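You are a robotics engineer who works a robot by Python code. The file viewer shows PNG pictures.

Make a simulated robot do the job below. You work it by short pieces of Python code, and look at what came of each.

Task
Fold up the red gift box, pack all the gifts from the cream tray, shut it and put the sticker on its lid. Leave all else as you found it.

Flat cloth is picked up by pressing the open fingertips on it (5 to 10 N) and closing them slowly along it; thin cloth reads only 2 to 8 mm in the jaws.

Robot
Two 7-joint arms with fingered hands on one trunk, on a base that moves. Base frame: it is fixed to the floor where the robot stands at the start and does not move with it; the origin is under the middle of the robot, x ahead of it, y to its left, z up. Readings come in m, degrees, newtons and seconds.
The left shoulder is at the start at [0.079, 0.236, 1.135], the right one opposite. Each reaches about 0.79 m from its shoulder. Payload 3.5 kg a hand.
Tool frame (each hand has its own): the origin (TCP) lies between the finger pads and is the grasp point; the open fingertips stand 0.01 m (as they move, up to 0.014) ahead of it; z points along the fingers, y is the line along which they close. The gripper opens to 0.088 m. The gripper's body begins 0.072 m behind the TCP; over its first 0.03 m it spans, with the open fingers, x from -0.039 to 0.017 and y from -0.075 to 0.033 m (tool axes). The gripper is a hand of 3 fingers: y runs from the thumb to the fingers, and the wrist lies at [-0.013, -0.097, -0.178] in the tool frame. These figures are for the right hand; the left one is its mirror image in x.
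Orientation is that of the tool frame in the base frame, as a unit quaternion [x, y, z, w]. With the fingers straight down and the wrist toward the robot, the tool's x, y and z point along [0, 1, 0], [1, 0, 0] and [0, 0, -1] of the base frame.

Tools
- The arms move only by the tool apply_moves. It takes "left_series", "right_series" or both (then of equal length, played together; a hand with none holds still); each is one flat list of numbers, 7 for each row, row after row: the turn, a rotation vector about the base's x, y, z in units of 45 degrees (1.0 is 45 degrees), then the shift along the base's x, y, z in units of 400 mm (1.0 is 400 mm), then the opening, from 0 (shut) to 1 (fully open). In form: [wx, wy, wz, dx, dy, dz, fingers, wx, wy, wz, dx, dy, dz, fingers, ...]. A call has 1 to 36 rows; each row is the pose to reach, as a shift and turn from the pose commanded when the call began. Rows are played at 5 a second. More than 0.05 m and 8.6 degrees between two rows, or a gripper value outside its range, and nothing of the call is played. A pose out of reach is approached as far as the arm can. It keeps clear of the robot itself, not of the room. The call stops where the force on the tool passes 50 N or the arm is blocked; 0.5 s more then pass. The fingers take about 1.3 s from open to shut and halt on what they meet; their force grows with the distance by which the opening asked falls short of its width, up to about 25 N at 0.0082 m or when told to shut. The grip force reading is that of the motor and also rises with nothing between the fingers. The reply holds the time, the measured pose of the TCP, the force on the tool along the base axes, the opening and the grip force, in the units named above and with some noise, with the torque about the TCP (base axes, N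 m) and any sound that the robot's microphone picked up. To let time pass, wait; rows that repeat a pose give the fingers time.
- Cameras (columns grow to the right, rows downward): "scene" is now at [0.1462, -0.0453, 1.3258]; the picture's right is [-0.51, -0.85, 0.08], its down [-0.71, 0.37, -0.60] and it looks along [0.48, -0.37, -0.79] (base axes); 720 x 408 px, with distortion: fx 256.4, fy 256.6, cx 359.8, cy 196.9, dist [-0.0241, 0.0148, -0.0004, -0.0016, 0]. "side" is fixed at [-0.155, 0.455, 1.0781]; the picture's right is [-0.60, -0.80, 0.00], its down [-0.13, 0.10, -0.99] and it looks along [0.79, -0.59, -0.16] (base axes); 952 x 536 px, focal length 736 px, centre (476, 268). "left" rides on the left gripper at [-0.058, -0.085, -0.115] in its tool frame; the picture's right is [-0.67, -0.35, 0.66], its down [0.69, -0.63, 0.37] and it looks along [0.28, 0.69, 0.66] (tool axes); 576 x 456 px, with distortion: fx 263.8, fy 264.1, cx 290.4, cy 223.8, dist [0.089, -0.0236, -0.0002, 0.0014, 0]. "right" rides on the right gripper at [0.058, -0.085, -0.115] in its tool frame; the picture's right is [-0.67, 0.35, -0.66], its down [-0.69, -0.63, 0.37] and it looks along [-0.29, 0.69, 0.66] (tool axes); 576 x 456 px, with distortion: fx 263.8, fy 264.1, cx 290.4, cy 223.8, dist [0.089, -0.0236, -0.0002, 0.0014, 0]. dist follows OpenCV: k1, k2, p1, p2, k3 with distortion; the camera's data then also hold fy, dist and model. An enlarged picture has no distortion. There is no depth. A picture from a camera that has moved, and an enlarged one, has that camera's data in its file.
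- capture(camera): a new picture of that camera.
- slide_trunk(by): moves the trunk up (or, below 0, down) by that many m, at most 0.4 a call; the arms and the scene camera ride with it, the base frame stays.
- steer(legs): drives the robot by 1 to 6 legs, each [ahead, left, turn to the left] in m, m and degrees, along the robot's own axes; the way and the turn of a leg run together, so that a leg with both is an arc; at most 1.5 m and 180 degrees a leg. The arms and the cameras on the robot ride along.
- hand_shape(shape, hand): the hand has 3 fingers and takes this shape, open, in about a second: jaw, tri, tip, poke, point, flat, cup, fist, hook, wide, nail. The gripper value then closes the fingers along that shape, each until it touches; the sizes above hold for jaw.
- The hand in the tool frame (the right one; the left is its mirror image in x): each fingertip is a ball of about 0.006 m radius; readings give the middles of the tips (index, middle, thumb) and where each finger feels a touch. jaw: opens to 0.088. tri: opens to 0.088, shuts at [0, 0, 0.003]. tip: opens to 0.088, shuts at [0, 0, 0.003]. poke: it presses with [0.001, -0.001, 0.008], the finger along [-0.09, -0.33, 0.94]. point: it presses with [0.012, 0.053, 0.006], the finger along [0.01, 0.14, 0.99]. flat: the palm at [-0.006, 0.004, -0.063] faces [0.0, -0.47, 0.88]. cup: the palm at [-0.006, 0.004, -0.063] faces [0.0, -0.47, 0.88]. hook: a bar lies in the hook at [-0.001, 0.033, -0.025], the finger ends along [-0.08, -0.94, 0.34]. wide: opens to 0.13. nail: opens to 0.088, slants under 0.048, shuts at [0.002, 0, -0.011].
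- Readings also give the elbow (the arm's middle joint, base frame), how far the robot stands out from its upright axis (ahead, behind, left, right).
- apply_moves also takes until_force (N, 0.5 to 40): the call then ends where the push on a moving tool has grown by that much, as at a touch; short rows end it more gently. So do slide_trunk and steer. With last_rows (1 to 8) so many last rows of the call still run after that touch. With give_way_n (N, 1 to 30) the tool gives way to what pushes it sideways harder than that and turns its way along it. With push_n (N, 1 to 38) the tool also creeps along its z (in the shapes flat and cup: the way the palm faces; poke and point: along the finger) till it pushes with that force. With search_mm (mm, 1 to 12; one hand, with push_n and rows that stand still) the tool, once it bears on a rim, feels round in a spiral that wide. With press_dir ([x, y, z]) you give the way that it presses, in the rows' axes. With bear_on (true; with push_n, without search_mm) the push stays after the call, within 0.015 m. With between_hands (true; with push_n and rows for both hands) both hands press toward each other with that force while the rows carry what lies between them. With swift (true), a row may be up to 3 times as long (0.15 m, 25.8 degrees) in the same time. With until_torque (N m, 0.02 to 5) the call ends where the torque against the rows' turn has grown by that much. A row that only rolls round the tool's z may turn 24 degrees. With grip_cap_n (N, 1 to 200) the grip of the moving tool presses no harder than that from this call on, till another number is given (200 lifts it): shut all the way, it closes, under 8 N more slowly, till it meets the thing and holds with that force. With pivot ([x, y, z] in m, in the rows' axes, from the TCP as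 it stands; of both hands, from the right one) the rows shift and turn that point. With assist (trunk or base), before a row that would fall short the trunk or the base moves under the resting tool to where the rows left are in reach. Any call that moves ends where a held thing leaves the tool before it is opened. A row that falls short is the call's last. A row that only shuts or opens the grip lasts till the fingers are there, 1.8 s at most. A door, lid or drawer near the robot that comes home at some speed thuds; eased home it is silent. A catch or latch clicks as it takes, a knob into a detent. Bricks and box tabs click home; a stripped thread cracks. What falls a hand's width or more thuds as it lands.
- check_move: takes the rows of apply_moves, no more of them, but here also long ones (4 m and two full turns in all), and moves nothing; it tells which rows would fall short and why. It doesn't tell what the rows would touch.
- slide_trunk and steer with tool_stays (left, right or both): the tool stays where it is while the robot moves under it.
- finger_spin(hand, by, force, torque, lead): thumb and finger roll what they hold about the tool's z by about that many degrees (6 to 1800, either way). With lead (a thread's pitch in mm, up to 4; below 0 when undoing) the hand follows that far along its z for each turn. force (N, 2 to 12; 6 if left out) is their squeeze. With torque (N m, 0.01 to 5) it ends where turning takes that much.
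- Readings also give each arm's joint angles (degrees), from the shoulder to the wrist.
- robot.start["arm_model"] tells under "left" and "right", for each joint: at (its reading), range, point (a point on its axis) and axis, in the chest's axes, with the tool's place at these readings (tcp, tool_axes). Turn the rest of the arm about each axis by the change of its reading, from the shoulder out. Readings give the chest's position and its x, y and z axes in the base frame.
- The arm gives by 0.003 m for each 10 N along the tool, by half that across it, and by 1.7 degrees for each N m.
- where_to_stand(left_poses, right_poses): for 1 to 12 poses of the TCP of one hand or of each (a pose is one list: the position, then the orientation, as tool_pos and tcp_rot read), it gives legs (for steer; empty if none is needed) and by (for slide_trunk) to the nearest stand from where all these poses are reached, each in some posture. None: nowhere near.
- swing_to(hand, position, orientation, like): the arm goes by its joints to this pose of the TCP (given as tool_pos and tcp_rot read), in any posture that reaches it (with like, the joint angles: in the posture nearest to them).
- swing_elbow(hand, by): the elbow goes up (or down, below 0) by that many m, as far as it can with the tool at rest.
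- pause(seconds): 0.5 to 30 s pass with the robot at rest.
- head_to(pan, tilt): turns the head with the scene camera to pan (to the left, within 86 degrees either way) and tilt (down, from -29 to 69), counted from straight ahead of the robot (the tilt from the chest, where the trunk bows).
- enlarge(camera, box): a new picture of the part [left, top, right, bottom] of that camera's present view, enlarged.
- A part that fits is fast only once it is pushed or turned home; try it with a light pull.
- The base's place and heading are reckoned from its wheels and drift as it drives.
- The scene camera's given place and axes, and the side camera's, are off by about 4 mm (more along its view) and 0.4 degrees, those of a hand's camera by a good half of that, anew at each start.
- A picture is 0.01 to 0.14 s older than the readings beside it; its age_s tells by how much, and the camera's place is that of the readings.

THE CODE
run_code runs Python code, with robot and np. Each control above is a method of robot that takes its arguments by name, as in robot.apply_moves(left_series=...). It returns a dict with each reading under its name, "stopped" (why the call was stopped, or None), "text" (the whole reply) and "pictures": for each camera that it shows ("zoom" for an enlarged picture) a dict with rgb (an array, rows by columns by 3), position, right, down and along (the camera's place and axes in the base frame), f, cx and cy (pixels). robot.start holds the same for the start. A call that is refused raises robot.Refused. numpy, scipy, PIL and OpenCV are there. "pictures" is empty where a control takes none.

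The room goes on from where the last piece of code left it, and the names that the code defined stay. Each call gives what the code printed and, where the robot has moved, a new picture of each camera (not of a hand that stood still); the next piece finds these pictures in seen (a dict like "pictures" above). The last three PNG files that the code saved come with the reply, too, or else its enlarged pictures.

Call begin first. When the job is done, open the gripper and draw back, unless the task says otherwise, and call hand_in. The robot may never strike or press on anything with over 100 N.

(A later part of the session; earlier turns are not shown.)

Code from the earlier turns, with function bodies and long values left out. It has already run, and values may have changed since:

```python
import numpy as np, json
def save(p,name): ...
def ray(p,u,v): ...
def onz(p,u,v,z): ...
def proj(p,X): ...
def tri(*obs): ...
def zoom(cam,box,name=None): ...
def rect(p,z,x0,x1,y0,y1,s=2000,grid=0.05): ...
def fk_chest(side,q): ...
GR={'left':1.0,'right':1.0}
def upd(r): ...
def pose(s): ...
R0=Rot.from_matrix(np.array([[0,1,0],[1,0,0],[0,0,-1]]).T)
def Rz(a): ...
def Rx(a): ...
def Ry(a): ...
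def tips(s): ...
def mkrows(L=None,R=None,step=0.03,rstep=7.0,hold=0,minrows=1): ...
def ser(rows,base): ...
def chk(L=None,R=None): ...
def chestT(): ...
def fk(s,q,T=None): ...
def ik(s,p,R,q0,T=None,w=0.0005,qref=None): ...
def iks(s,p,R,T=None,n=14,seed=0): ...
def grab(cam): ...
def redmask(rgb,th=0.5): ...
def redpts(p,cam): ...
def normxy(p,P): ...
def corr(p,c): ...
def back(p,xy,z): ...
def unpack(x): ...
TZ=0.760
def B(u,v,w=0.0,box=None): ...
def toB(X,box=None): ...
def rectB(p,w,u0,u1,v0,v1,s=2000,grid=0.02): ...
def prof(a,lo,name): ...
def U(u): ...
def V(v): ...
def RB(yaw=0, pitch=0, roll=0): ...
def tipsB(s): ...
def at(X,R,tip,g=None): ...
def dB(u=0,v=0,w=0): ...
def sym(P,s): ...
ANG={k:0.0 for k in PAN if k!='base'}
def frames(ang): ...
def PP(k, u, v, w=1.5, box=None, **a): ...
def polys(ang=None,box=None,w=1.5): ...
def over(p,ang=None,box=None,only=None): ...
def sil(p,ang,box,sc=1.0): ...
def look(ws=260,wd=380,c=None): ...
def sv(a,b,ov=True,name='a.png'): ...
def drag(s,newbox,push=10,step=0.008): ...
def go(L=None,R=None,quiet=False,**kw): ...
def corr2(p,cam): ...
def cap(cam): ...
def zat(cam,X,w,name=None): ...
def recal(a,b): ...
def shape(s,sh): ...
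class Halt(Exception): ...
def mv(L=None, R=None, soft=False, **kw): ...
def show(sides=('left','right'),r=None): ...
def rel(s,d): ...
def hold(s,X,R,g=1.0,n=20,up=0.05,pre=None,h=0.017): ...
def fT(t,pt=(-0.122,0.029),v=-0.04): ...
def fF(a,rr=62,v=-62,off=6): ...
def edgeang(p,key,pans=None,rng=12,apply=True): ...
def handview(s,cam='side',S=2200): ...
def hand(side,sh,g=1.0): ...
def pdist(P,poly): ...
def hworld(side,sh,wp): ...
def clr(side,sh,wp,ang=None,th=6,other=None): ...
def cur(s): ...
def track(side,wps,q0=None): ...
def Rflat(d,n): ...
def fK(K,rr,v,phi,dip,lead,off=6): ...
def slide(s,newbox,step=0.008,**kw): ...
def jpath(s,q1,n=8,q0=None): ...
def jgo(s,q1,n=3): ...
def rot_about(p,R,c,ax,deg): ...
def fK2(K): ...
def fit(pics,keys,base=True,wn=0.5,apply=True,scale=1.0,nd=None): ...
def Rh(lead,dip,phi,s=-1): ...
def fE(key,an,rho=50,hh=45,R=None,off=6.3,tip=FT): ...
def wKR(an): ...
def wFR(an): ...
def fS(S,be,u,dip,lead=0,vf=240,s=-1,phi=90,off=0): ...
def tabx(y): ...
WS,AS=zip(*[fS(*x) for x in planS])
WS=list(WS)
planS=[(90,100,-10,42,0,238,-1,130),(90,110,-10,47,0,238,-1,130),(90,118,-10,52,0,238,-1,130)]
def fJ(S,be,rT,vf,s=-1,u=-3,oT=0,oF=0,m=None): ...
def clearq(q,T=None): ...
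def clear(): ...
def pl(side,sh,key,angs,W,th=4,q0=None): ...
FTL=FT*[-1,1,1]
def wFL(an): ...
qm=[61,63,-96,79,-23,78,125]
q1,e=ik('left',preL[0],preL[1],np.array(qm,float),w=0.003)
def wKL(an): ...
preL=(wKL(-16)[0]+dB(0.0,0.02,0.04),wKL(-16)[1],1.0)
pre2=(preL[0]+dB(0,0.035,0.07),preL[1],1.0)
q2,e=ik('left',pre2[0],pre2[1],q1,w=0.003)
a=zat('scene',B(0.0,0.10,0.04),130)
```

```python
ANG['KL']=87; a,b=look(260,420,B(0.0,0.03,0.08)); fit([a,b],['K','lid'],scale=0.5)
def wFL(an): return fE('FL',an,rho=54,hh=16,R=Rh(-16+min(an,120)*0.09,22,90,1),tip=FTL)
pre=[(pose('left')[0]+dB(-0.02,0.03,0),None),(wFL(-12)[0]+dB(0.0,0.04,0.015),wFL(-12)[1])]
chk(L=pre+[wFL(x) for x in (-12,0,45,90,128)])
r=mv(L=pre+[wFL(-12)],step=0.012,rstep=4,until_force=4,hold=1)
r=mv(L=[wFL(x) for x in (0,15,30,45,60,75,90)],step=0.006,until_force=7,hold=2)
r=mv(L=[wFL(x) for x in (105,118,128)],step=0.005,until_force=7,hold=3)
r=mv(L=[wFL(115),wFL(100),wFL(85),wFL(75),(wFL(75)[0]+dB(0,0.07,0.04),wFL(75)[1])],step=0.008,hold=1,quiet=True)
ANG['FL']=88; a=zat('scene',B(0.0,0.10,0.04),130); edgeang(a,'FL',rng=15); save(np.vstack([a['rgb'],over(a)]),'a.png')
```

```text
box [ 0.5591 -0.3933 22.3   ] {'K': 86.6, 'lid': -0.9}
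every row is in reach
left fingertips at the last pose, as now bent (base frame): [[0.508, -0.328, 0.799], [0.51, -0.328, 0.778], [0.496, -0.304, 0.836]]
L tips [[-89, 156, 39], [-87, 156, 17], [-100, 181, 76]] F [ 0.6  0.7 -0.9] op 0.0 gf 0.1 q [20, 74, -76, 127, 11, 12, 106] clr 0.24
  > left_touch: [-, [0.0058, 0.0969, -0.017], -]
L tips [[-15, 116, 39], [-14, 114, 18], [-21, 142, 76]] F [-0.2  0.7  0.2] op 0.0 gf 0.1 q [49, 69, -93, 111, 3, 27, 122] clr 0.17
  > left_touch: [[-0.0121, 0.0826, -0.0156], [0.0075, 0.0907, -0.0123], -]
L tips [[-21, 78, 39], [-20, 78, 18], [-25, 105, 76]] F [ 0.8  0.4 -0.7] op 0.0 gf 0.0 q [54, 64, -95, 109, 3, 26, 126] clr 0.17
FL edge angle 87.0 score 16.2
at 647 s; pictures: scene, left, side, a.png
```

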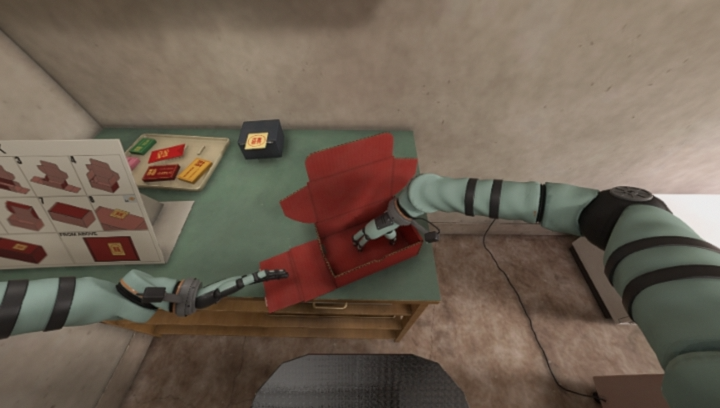

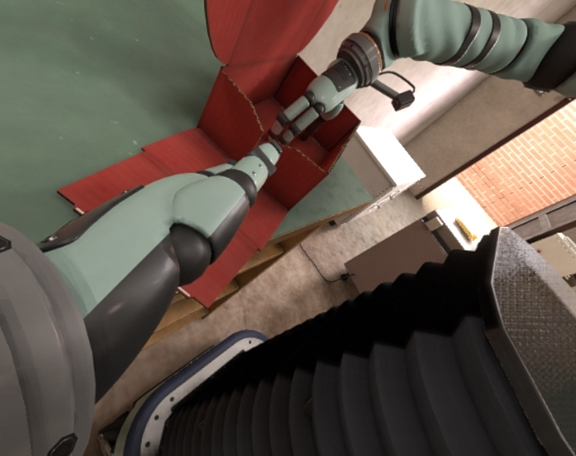

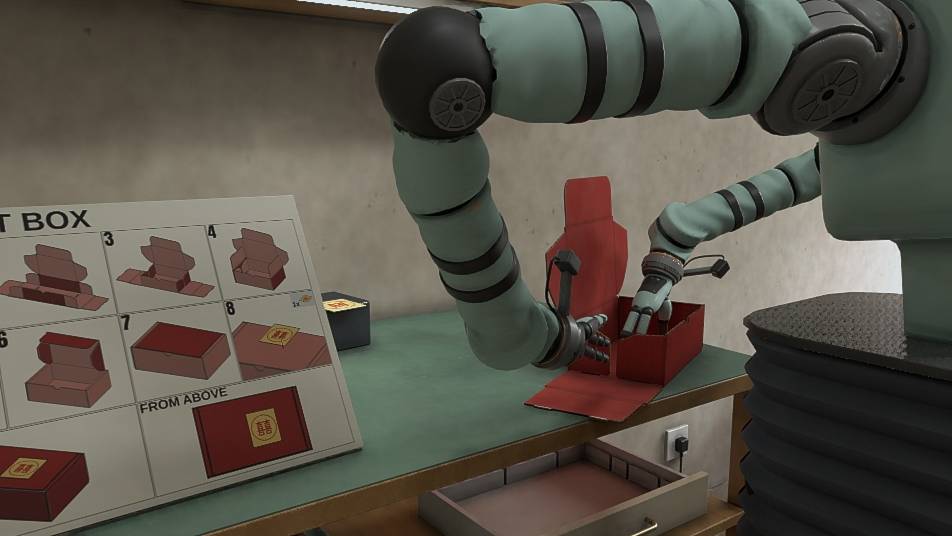

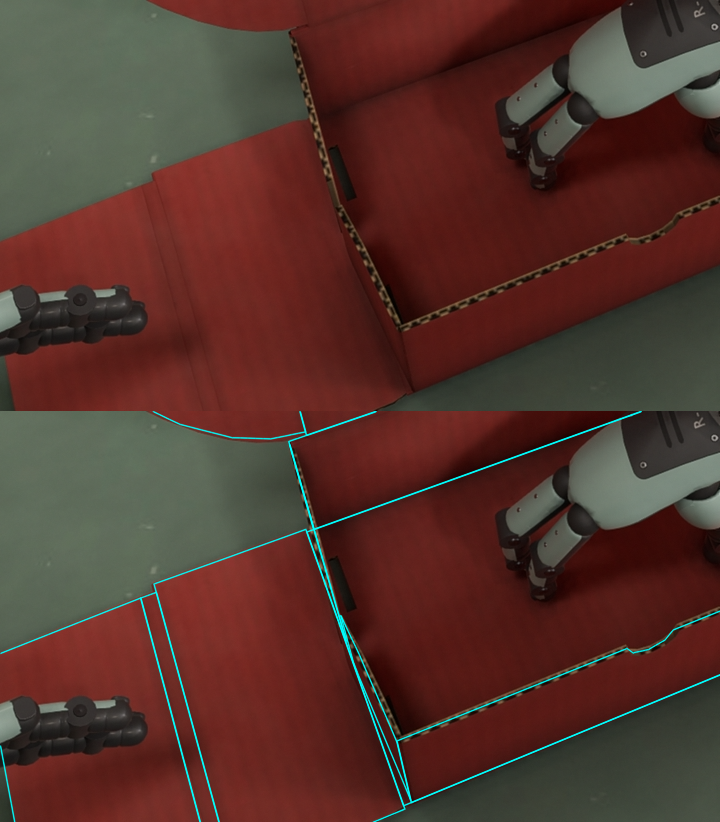

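```python
w=(B(-0.006,-0.046,0.013),RB(80),0.35); print(clr('right','jaw',w,th=10))
r=mv(R=rel('right',[0,0,0.015]),step=0.01,quiet=True)
r=mv(R=(None,None,0.35),hold=2,quiet=True)
hold('right',B(-0.006,-0.046),RB(80),g=0.35,n=24,up=0.025)
a,b=look(260,420,B(0.0,0.03,0.08)); fit([a,b],['K','lid'],scale=0.5)
planS=[(0,0,-56,3,0,285,1,90,4),(0,0,-56,3,0,246,1,90,4),(8,8,-56,3,0,246,1),(20,12,-55,5,0,243,1),(35,15,-48,10,0,238,1),(55,16,-40,15,0,233,1,95),(75,18,-30,20,0,230,1,105),(88,22,-22,22,0,232,1,112),(90,45,-15,25,0,235,1,120),(90,68,-10,30,0,237,1,125),(90,90,-10,36,0,238,1,130),(90,100,-10,42,0,238,1,130),(90,110,-10,47,0,238,1,130),(90,118,-10,52,0,238,1,130)]
WS,AS=zip(*[fS(*x) for x in planS]); WS=list(WS)
pl('left','flat','SL',list(AS),WS)
for w in WS[:4]:
    P,rad,N=hworld('left','flat',w); low=P[:,2]-rad<TZ+0.002; print('table edge gap',np.min((tabx(P[:,1])-P[:,0]-rad)[low]).round(3) if low.any() else None)
chk(L=[(pose('left')[0]+dB(-0.02,0.05,0),None),(WS[0][0]+dB(0,0.01,0.06),WS[0][1])]+WS)
```

```text
base:idxT+1,midT+1,thT+2 TABLE:idxT+4
STOPPED: stopped in row 2 (right hand): the held thing left the tool; the commanded pose is now the measured 
R tips [[-6, 16, 15], [7, 15, 14], [-20, -66, 17]] F [-0.4  0.5 -0.6] op 0.0698 gf 0.2 q [69, 43, -82, 92, 114, -49, -38] 
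Traceback (most recent call last):
  File "code80", line 3, in <module>
    r=mv(R=rel('right',[0,0,0.015]),step=0.01,quiet=True)
  File "code29", line 9, in mv
    raise Halt(r.get('stopped') or 'out of reach')
Halt: stopped in row 2 (right hand): the held thing left the tool; the commanded pose is now the measured one
at 648 s; pictures: scene, right, side
```

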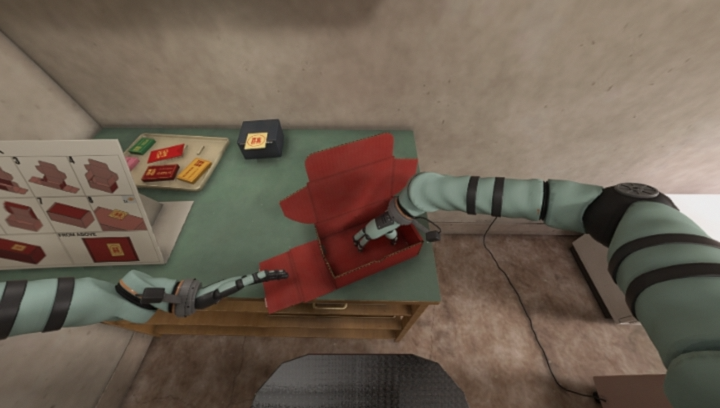

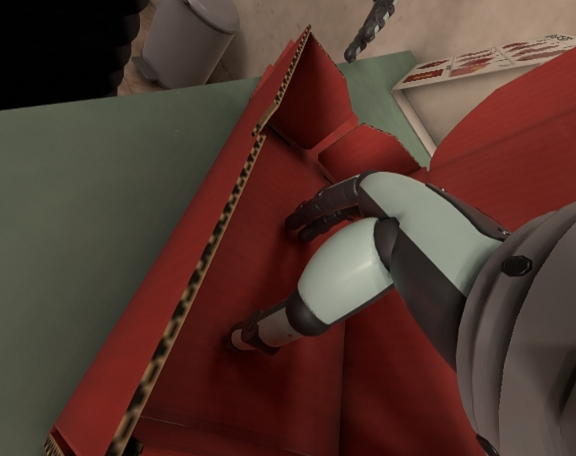

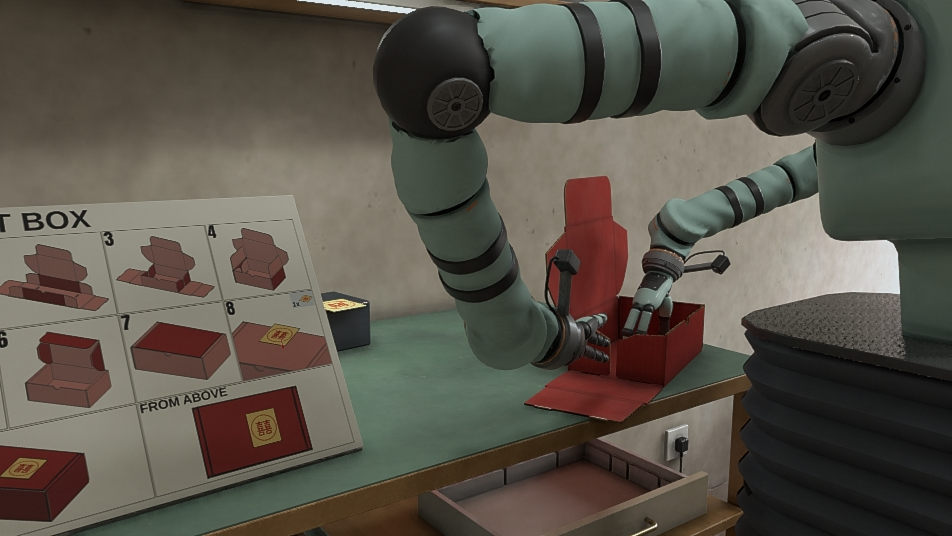

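```python
r=mv(R=(pose('right')[0]+[0,0,0.008],None,0.35),hold=3,quiet=True)
hold('right',B(-0.006,-0.046),RB(80),g=0.35,n=24,up=0.025)
a,b=look(260,420,B(0.0,0.03,0.08)); fit([a,b],['K','lid'],scale=0.5)
planS=[(0,0,-56,3,0,285,1,90,4),(0,0,-56,3,0,246,1,90,4),(8,8,-56,3,0,246,1),(20,12,-55,5,0,243,1),(35,15,-48,10,0,238,1),(55,16,-40,15,0,233,1,95),(75,18,-30,20,0,230,1,105),(88,22,-22,22,0,232,1,112),(90,45,-15,25,0,235,1,120),(90,68,-10,30,0,237,1,125),(90,90,-10,36,0,238,1,130),(90,100,-10,42,0,238,1,130),(90,110,-10,47,0,238,1,130),(90,118,-10,52,0,238,1,130)]
WS,AS=zip(*[fS(*x) for x in planS]); WS=list(WS)
pl('left','flat','SL',list(AS),WS)
for w in WS[:4]:
    P,rad,N=hworld('left','flat',w); low=P[:,2]-rad<TZ+0.002; print('table edge gap',np.min((tabx(P[:,1])-P[:,0]-rad)[low]).round(3) if low.any() else None)
chk(L=[(pose('left')[0]+dB(-0.02,0.05,0),None),(WS[0][0]+dB(0,0.01,0.06),WS[0][1])]+WS)
```

```text
> right_touch: [[0.0079, 0.0229, 0.01], [-0.0073, 0.0199, 0.0103], [0.004, -0.0257, 0.0093]]
R tips [[-8, -24, 10], [6, -27, 10], [-12, -68, 9]] F [ 0.3 -3.2 27.8] op 0.0303 gf 0.2 q [67, 43, -80, 87, 120, -54, -46] 
box [ 0.5598 -0.3933 22.45  ] {'K': 87.2, 'lid': -1.4}
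[0, 0.0, 0.0] [30, 65, -94, 76, -19, 90, 81]  sheet 0.12 
[0, 0.0, 0.0] [32, 63, -93, 79, -16, 83, 85]  sheet 0.10 IL:idxM+3,idxD+4
[8, 4.0, 4.0] [33, 69, -93, 88, -14, 79, 88]  sheet 0.11 IL:idxT+0,idxD+2,idxM+2
[20, 6.0, 6.0] [36, 74, -93, 98, -12, 71, 93]  sheet 0.12 IL:idxT+0,idxD+3
[35, 7.5, 7.5] [42, 80, -94, 108, -9, 60, 104]  sheet 0.13 IL:idxT+0
[55, 8.0, 8.0] [51, 84, -94, 119, -9, 46, 117]  sheet 0.16 IL:idxT+0,midT+3
[75, 9.0, 9.0] [66, 83, -99, 124, -14, 32, 132]  sheet 0.18 IL:midT+0
[88, 11.0, 11.0] [75, 78, -103, 125, -17, 26, 139]  sheet 0.20 IL:midT+0
[90, 22.5, 22.5] [85, 73, -110, 123, -20, 20, 145]  sheet 0.21 IL:midT+0
[90, 34.0, 34.0] [94, 66, -118, 121, -21, 16, 151]  sheet 0.22 IL:midT+0
[90, 45.0, 45.0] [101, 58, -125, 119, -20, 13, 156]  sheet 0.23 IL:midT+0
[90, 50.0, 50.0] [107, 53, -130, 117, -18, 14, 162]  sheet 0.24 IL:midT+0
[90, 55.0, 55.0] [110, 49, -133, 116, -16, 16, 166]  sheet 0.25 IL:midT+0
[90, 59.0, 59.0] [114, 44, -136, 114, -12, 18, 169]  sheet 0.27 IL:midT+0,midD+4
table edge gap 0.026
table edge gap 0.011
table edge gap 0.01
table edge gap None
every row is in reach
left fingertips at the last pose, as now bent (base frame): [[0.524, -0.357, 0.839], [0.529, -0.347, 0.822], [0.512, -0.355, 0.883]]
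at 653 s; pictures: scene, right, side, 596_zoom.png, 598_zoom.png
```

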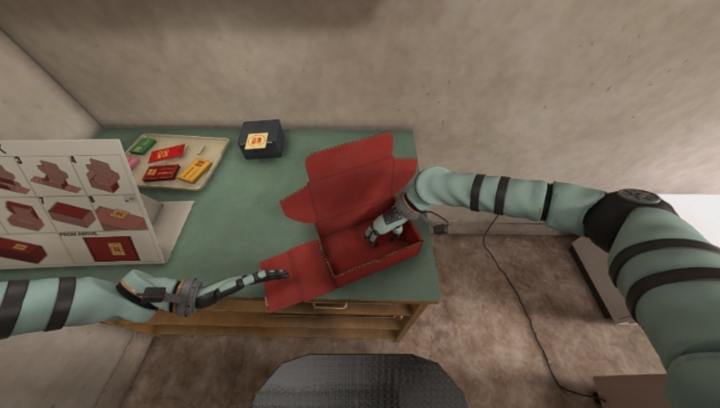

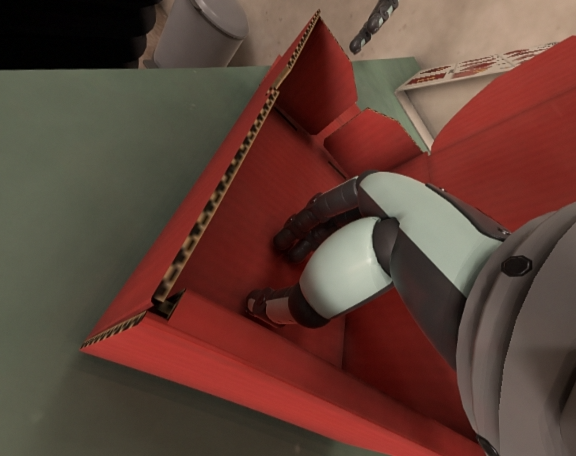

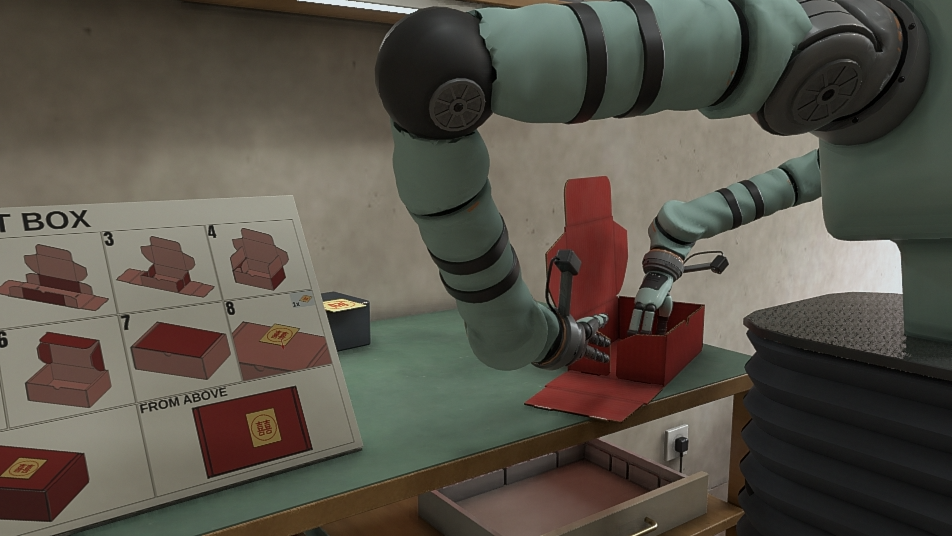

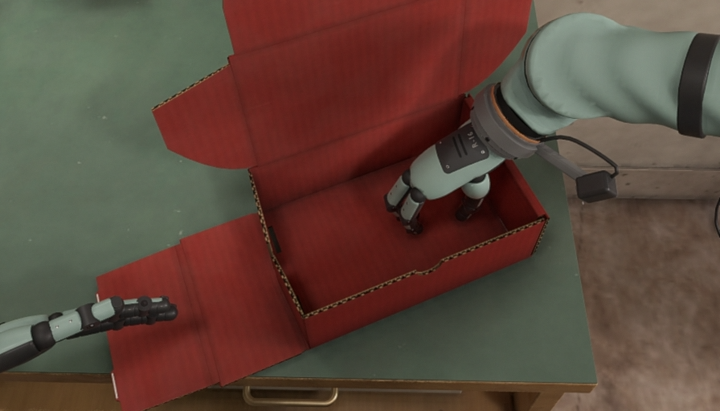

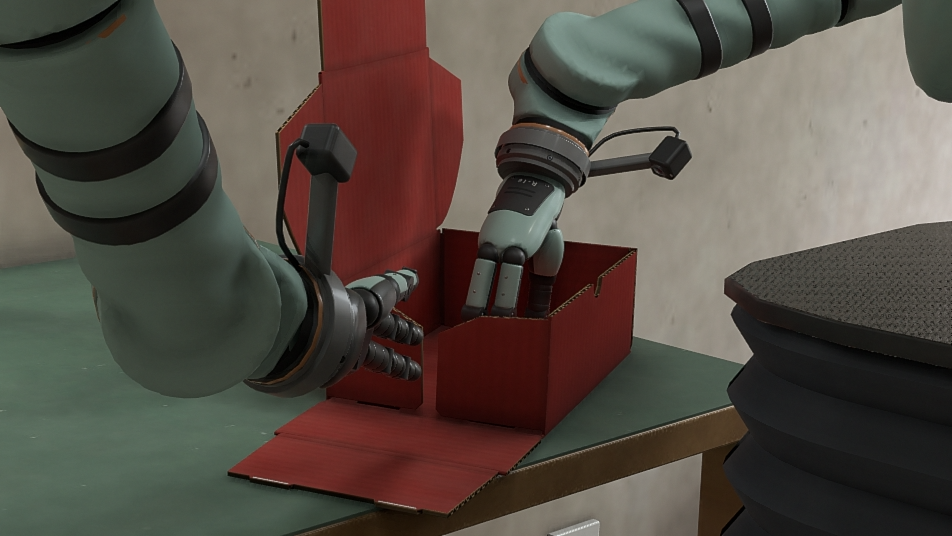

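```python
planS=[(0,0,-64,3,-12,285,1,90,4),(0,0,-56,3,-12,247,1,90,4),(8,8,-56,3,-12,246,1),(20,12,-55,5,-10,243,1),(35,15,-48,10,-6,238,1),(55,16,-40,15,-2,233,1,95),(75,18,-30,20,0,230,1,105),(88,22,-22,22,0,232,1,112),(90,45,-15,25,0,235,1,120),(90,68,-10,30,0,237,1,128),(90,90,-10,36,0,238,1,134),(90,100,-10,42,0,238,1,136),(90,110,-10,47,0,238,1,138),(90,118,-10,52,0,238,1,138)]
WS,AS=zip(*[fS(*x) for x in planS]); WS=list(WS)
for w,t in zip(WS[:5],track('left',WS[:5])): print(fk('left',t[0])[2][5].round(3),(w[0]+w[1].apply([0.013,-0.097,-0.178])).round(3))
r=mv(L=[(pose('left')[0]+dB(-0.03,0.05,0),None),(WS[0][0]+dB(0,0.01,0.07),WS[0][1])],step=0.015,rstep=4,until_force=4,quiet=True)
r=mv(L=WS[0],step=0.008,until_force=4,hold=1,quiet=True)
r=mv(L=WS[1],step=0.005,until_force=3,hold=1)
r=mv(L=WS[2:6],step=0.007,rstep=3,until_force=6,hold=2)
r=mv(L=WS[6:9],step=0.006,rstep=3,until_force=7,hold=2)
r=mv(L=WS[9:11],step=0.005,rstep=3,until_force=7,hold=3)
ANG.update(AS[10]); a,b=look(200,300,B(0.0,0.06,0.07)); sv(a,b)
```

```text
[0.31  0.071 0.741] [0.307 0.068 0.739]
[0.325 0.037 0.737] [0.329 0.036 0.739]
[0.33  0.037 0.773] [0.33  0.034 0.771]
[0.342 0.025 0.811] [0.343 0.027 0.81 ]
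[0.37  0.019 0.861] [0.373 0.015 0.862]
L tips [[-54, 246, -9], [-52, 237, -28], [-62, 283, 18]] F [ 0.3 -0.7 -0.7] op 0.0 gf 0.0 q [25, 66, -90, 87, -2, 74, 78] clr 0.16
  > left_touch: [[-0.0149, 0.0861, -0.02], -, -]
L tips [[-42, 178, 119], [-40, 173, 98], [-45, 209, 152]] F [0.2 1.  0.3] op 0.0 gf 0.2 q [51, 86, -95, 121, -5, 43, 114] clr 0.17
  > left_touch: [-, [0.0121, 0.0949, -0.0161], -]
L tips [[-25, 79, 138], [-16, 78, 120], [-35, 106, 175]] F [-0.7  1.6  1.2] op 0.0 gf 0.1 q [84, 74, -110, 124, -21, 20, 146] clr 0.21
  > left_touch: [-, [0.0119, 0.09, -0.0114], -]
L tips [[-19, 51, 104], [-8, 54, 87], [-34, 72, 144]] F [0.6 0.6 2. ] op 0.0 gf 0.1 q [103, 58, -127, 121, -23, 11, 157] clr 0.23
at 678 s; pictures: scene, left, side, a.png
```

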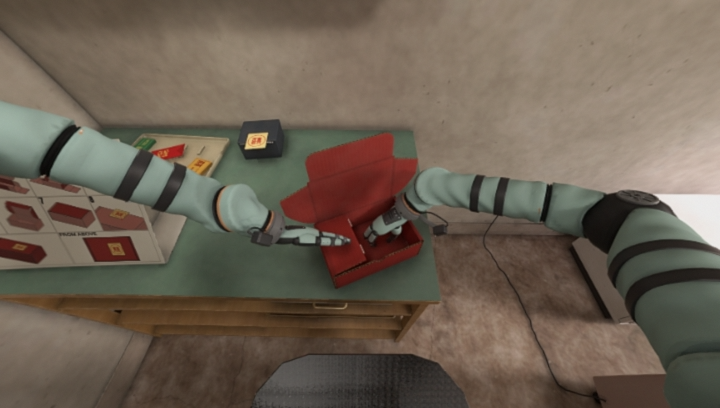

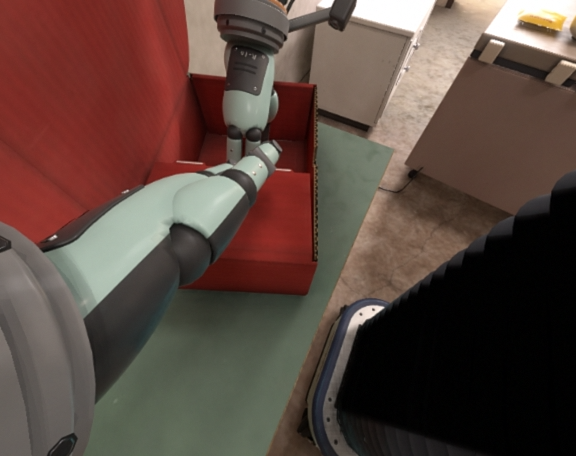

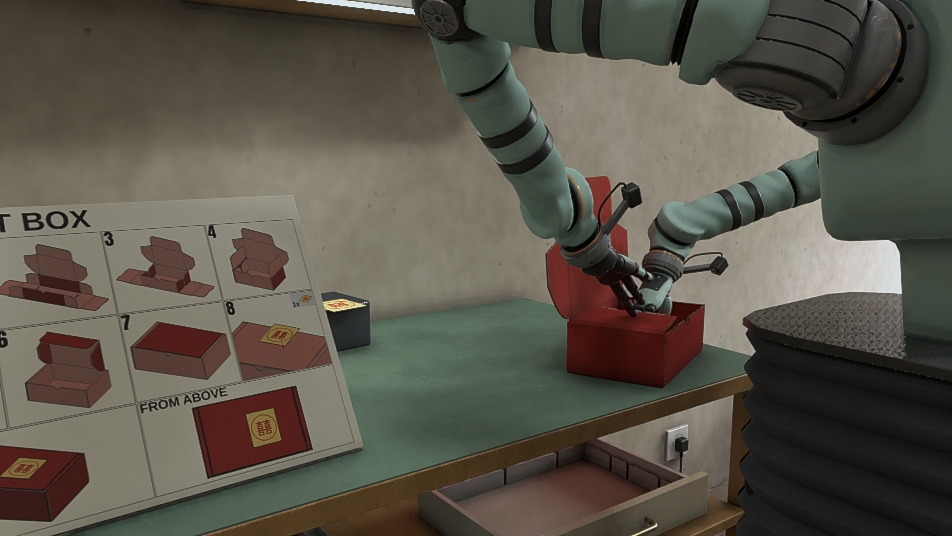

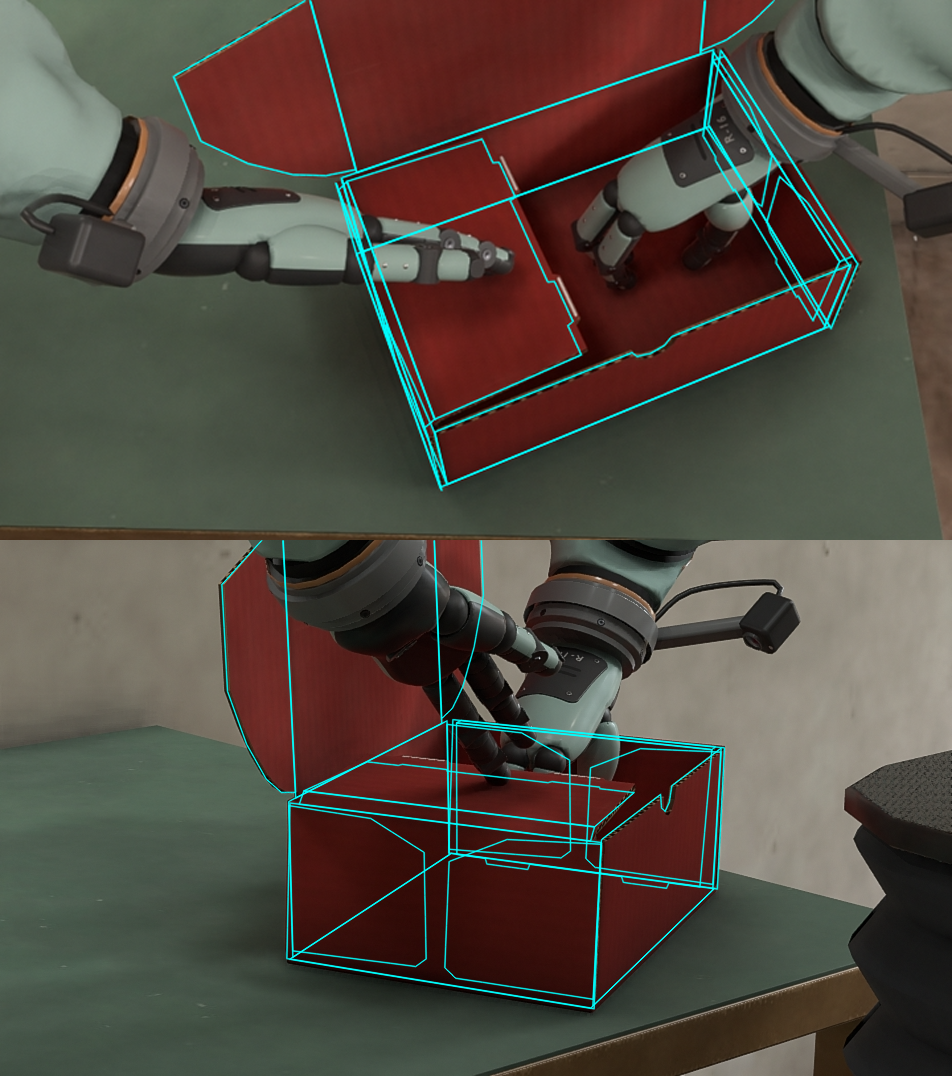

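```python
r=mv(L=WS[11:],step=0.004,rstep=3,until_force=7,hold=3)
back_=[WS[12],WS[11],WS[10],WS[9],WS[8],fS(80,35,-15,22,0,235,1,115)[0],fS(65,30,-20,20,0,235,1,110)[0],fS(50,25,-20,20,0,235,1,110)[0]]
r=mv(L=back_,step=0.008,rstep=4,hold=2)
r=mv(L=(pose('left')[0]+dB(0,0.04,0.03),),quiet=True)
shape('left','jaw')
ANG.update(SL=67,ML=38,IL=38); a,b=look(220,400,B(0.0,0.05,0.07)); fit([a,b],['SL','ML','IL'],scale=0.6); sv(a,b)
S0_,b0_=ANG['SL'],ANG['ML']+ANG['IL']
planJ=[(S0_,b0_,58,240,1,-3,14,14),(S0_,b0_,58,240,1,-3,3,5),(78,80,58,240,1),(90,85,58,240,1),(90,100,55,240,1),(90,115,50,240,1),(90,130,44,240,1),(90,145,36,240,1),(90,158,31,240,1)]
WJ,AJ=zip(*[fJ(*x) for x in planJ]); WJ=list(WJ)
preJ=(WJ[0][0]+dB(0,0.04,0.03),WJ[0][1],WJ[0][2])
pl('left','jaw','SL',[AJ[0]]+list(AJ),[preJ]+WJ,th=3)
chk(L=[preJ]+WJ)
```

```text
> left_touch: [-, [0.0129, 0.0909, -0.015], -]
L tips [[-22, 48, 75], [-9, 53, 60], [-34, 55, 120]] F [1.2 0.1 1.8] op 0.0 gf 0.0 q [117, 41, -139, 116, -6, 16, 160] clr 0.28
L tips [[-26, 181, 117], [-19, 178, 98], [-33, 210, 153]] F [ 0.   0.6 -0.2] op 0.0 gf 0.0 q [70, 86, -110, 120, -11, 40, 114] clr 0.15
box [ 0.5602 -0.3948 22.75  ] {'SL': 65.8, 'ML': 29.8, 'IL': 41.1}
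[np.float64(65.8), np.float64(35.45), np.float64(35.45)] [10, 61, -42, 110, -4, 47, 23]  sheet 0.15 
[np.float64(65.8), np.float64(35.45), np.float64(35.45)] [14, 53, -47, 103, -6, 45, 23]  sheet 0.17 
[np.float64(65.8), np.float64(35.45), np.float64(35.45)] [15, 52, -47, 103, -6, 43, 23]  sheet 0.17 
[78, 40.0, 40.0] [32, 61, -61, 115, 4, 10, 40]  sheet 0.19 SL:thT+0 IL:idxT-1,midT+0
[90, 42.5, 42.5] [54, 62, -79, 119, 20, -10, 47]  sheet 0.20 FL:thT+1 SL:thT+0 IL:idxT-1,midT+0
[90, 50.0, 50.0] [65, 61, -89, 120, 31, -19, 48]  sheet 0.20 FL:thT+1 SL:thT+0 IL:idxT-1,midT+0
[90, 57.5, 57.5] [73, 58, -95, 119, 39, -25, 48]  sheet 0.21 FL:thT+0 SL:thT+0 IL:idxT-1,midT+0
[90, 65.0, 65.0] [79, 55, -100, 117, 46, -28, 48]  sheet 0.21 FL:thT+0 SL:thT+0 IL:idxT-1,midT+0
[90, 72.5, 72.5] [81, 53, -103, 116, 49, -30, 48]  sheet 0.20 FL:thT+0 SL:thT+0 IL:idxT-1,midT+0
[90, 79.0, 79.0] [83, 51, -106, 115, 54, -32, 47]  sheet 0.20 FL:thT+1 SL:thT+0 IL:idxT-1,midT+0
every row is in reach
left fingertips at the last pose, as now bent (base frame): [[0.535, -0.357, 0.788], [0.548, -0.352, 0.787], [0.495, -0.272, 0.792]]
at 688 s; pictures: scene, left, side, a.png
```

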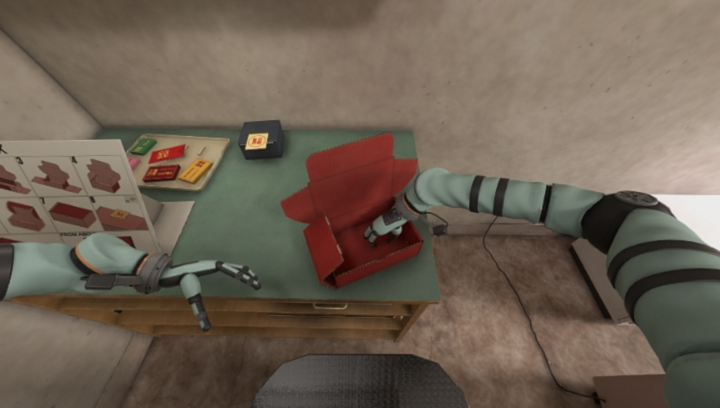

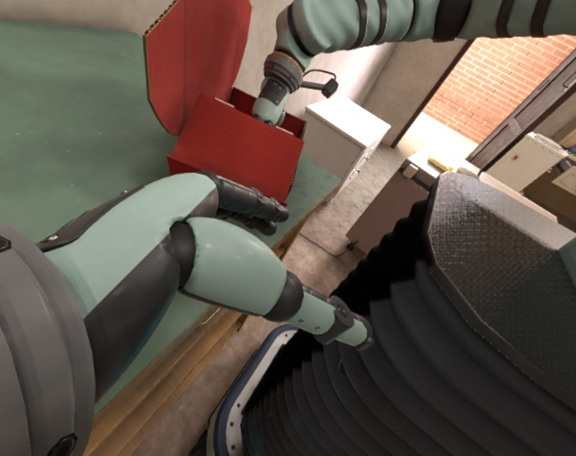

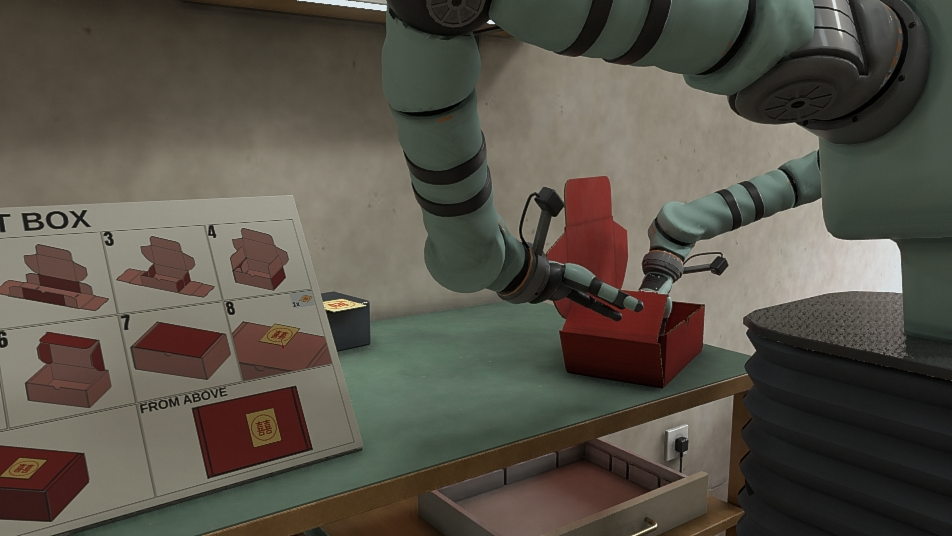

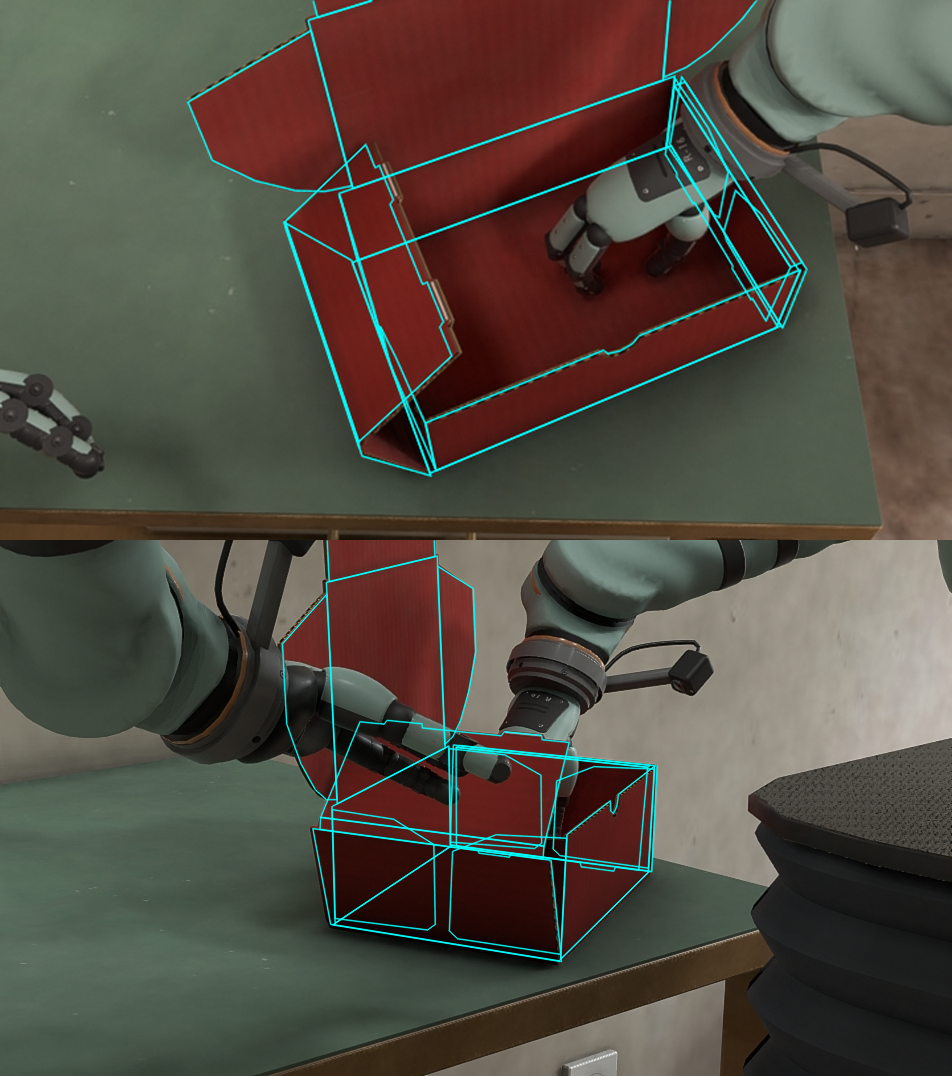

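```python
r=go(L=[preJ,WJ[0]],step=0.015,rstep=5,quiet=True)
r=mv(L=WJ[1],step=0.005,until_force=4,hold=2,quiet=True)
r=mv(L=WJ[2:4],step=0.006,rstep=4,until_force=8,hold=2)
r=mv(L=WJ[4:6],step=0.006,rstep=4,until_force=8,hold=2)
r=mv(L=WJ[6:9],step=0.005,rstep=4,until_force=9,hold=3,grip_cap_n=20)
p,R=pose('left'); g0=GR['left']; print(g0,toB(p))
pt=B(-0.003,0.1055,toB(p)[2]+0.002)
r=mv(L=[(p+(pt-p)*0.3,R,0.24),(p+(pt-p)*0.65,R,0.17),(pt,R,0.09)],minrows=2,hold=4,grip_cap_n=25,until_force=12)
l=zat('right',B(-0.0,0.09,0.03),220,'b.png')
```

```text
> left_touch: [-, [0.0101, 0.0361, 0.0105], -]
L tips [[-8, 53, 90], [6, 54, 90], [-3, 118, 58]] F [-0.6 -0.5  0.2] op 0.0601 gf 0.0 q [44, 61, -67, 120, 52, -15, 12] clr 0.20
  > left_touch: [-, [0.0107, 0.0318, 0.0106], -]
L tips [[-8, 51, 62], [6, 51, 63], [-4, 116, 50]] F [ 0.9 -0.7  0.1] op 0.0532 gf 0.0 q [53, 57, -70, 120, 60, -39, 24] clr 0.20
  > left_touch: [[-0.0052, 0.0128, 0.0049], -, [-0.0005, -0.014, 0.0025]]
L tips [[-7, 79, 30], [6, 78, 30], [-2, 115, 33]] F [0.8 1.3 3.1] op 0.025 gf 1.9 q [59, 52, -75, 116, 68, -54, 28] clr 0.19
0.3294060309683931 [-0.0027  0.0961  0.0336]
  > left_touch: [[-0.0045, 0.0053, 0.0027], [0.0088, 0.006, 0.0015], [0.0001, -0.0042, 0.0]]
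L tips [[-8, 96, 32], [6, 96, 32], [-4, 114, 33]] F [ 1.1  1.5 -2.1] op 0.0104 gf 9.5 q [58, 54, -75, 118, 68, -53, 28] clr 0.20
at 704 s; pictures: scene, left, side, b.png
```

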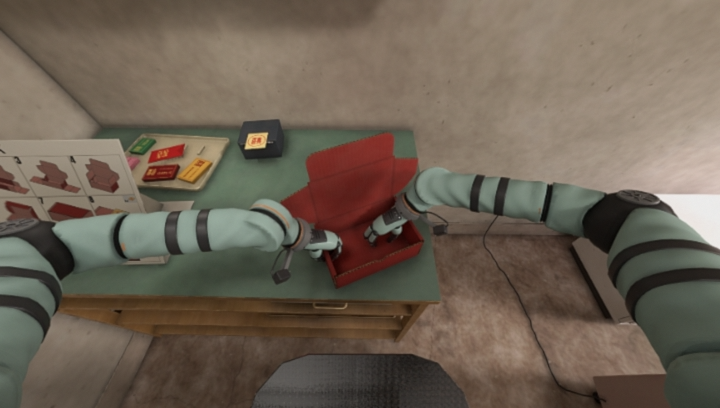

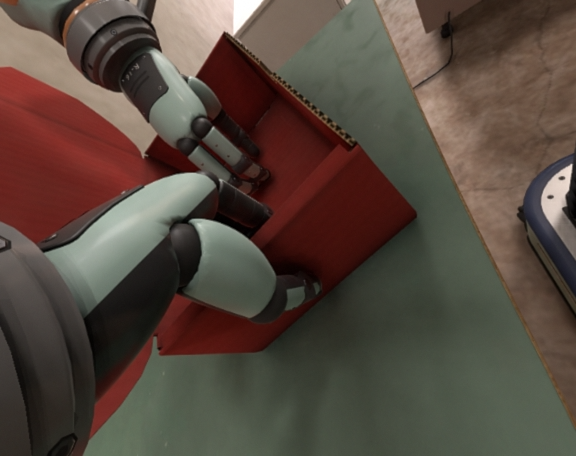

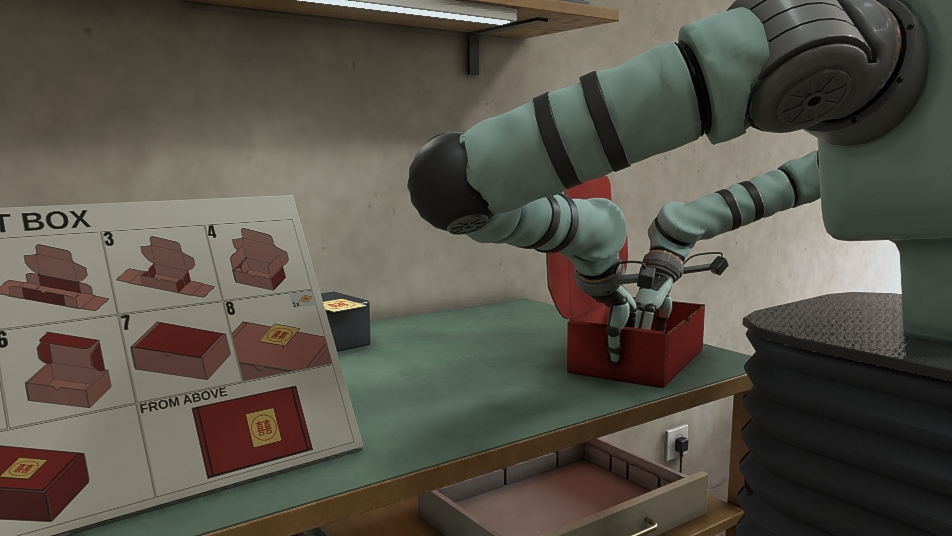

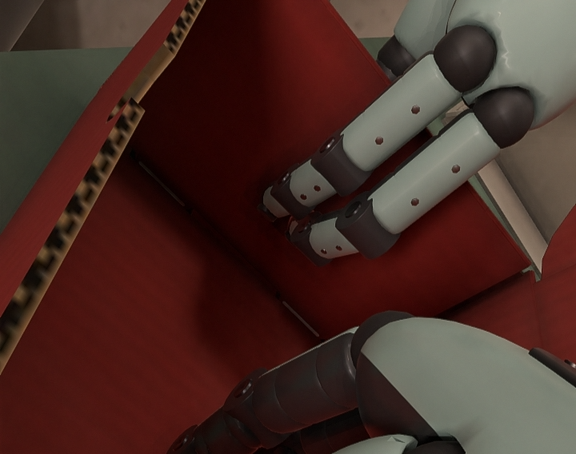

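```python
print([l for l in r['text'].split('\n') if 'heard' in l])
r=mv(L=(None,None,0.0),hold=5,grip_cap_n=25)
l0=zat('right',B(-0.0,0.10,0.01),130)
r=mv(L=(None,None,0.4),hold=3,minrows=5)
l1=zat('right',B(-0.0,0.10,0.01),130)
f=lambda im:np.clip(im.astype(float)*1.8,0,255).astype(np.uint8)
save(np.hstack([f(l0['rgb']),f(l1['rgb'])]),'b.png')
```

```text
[]
  > left_touch: [[-0.0085, 0.0054, 0.0022], [0.0087, 0.0049, 0.0018], [-0.0025, -0.0047, 0.0009]]
L tips [[-12, 97, 32], [6, 96, 33], [-5, 112, 33]] F [ 4.6 -0.9 -3.2] op 0.008 gf 25.2 q [58, 54, -75, 117, 68, -53, 28] clr 0.20
  > heard: click, click, click, click
L tips [[-8, 81, 30], [6, 80, 30], [-4, 128, 34]] F [1.3 0.5 0. ] op 0.0346 gf 0.0 q [58, 54, -75, 117, 68, -53, 28] clr 0.20
at 709 s; pictures: scene, left, side, b.png
```

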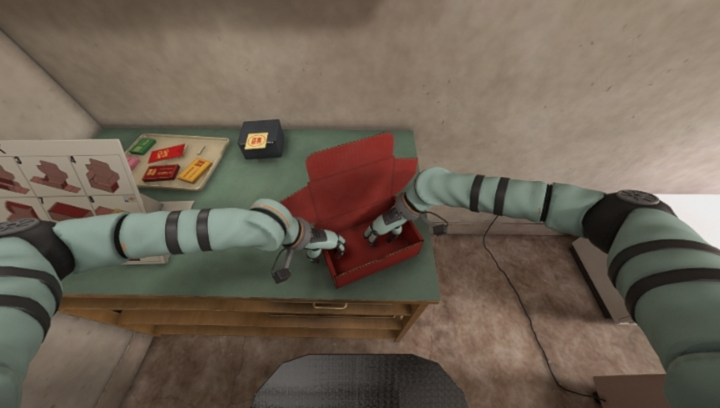

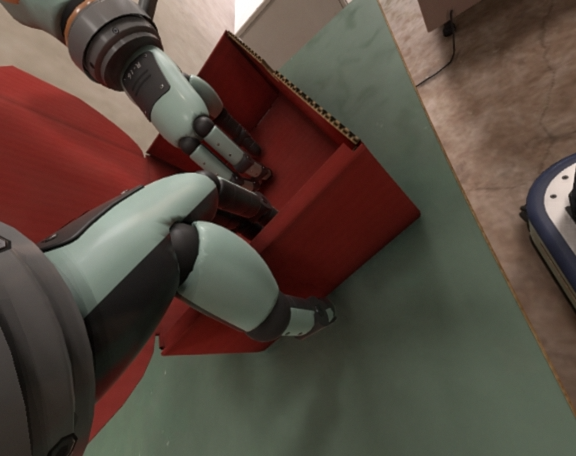

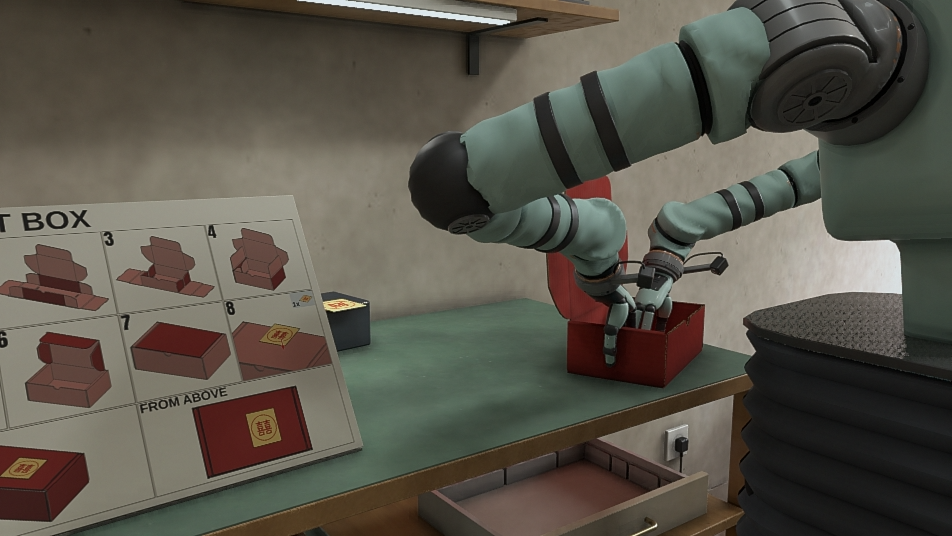

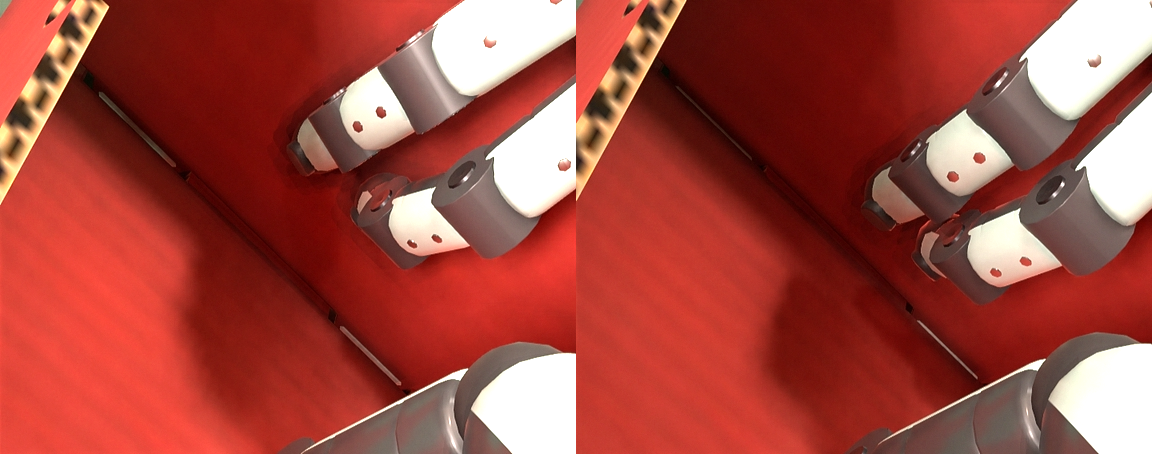

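```python
ANG.update(SL=90,ML=90,IL=90,KL=90,FL=90,KR=90,FR=90)
def mvs(**k):
    try: return mv(**k)
    except Halt as e:
        if 'held thing' in str(e): return mv(**k)
        raise
r=mvs(R=(pose('right')[0]+[0,0,0.02],),step=0.008,quiet=True)
r=mv(L=[rel('left',[0,0,0.08]),(pose('left')[0]+dB(-0.05,0.10,0.12),Rz(-50)*R0)],R=[rel('right',[0,0,0.10]),(pose('right')[0]+dB(-0.07,-0.13,0.13),Rz(60)*R0)],step=0.015,grip_cap_n=200)
a,b=look(200,300,B(0.0,0.0,0.09)); fit([a,b],['K','lid','WL','WR','F']); sv(a,b,ov=False)
T1=zat('scene',[0.87,0.22,0.77],120,'b.png')
```

```text
> left hand out of reach, approached as far as the arm can: row 15 (row 15: joint 4 at its end (1 is at the shoulder); short by 0.008 m and 1.0 degrees)
L tips [[-35, 147, 136], [-21, 149, 136], [-40, 195, 138]] F [0.5 0.5 0. ] op 0.0346 gf 0.0 q [48, 70, -54, 144, 73, -70, 50] clr 0.25
R tips [[-49, -119, 140], [-38, -129, 140], [-73, -154, 142]] F [-0.7  0.2  0.4] op 0.0325 gf 0.0 q [75, 76, -79, 118, 108, -43, -9] 
Traceback (most recent call last):
  File "code86", line 9, in <module>
    r=mv(L=[rel('left',[0,0,0.08]),(pose('left')[0]+dB(-0.05,0.10,0.12),Rz(-50)*R0)],R=[rel('right',[0,0,0.10]),(pose('right')[0]+dB(-0.07,-0.13,0.13),Rz(60)*R0)],step=0.015,grip_cap_n=200)
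  File "code29", line 9, in mv
    raise Halt(r.get('stopped') or 'out of reach')
Halt: out of reach
at 714 s; pictures: scene, right, left, side
```

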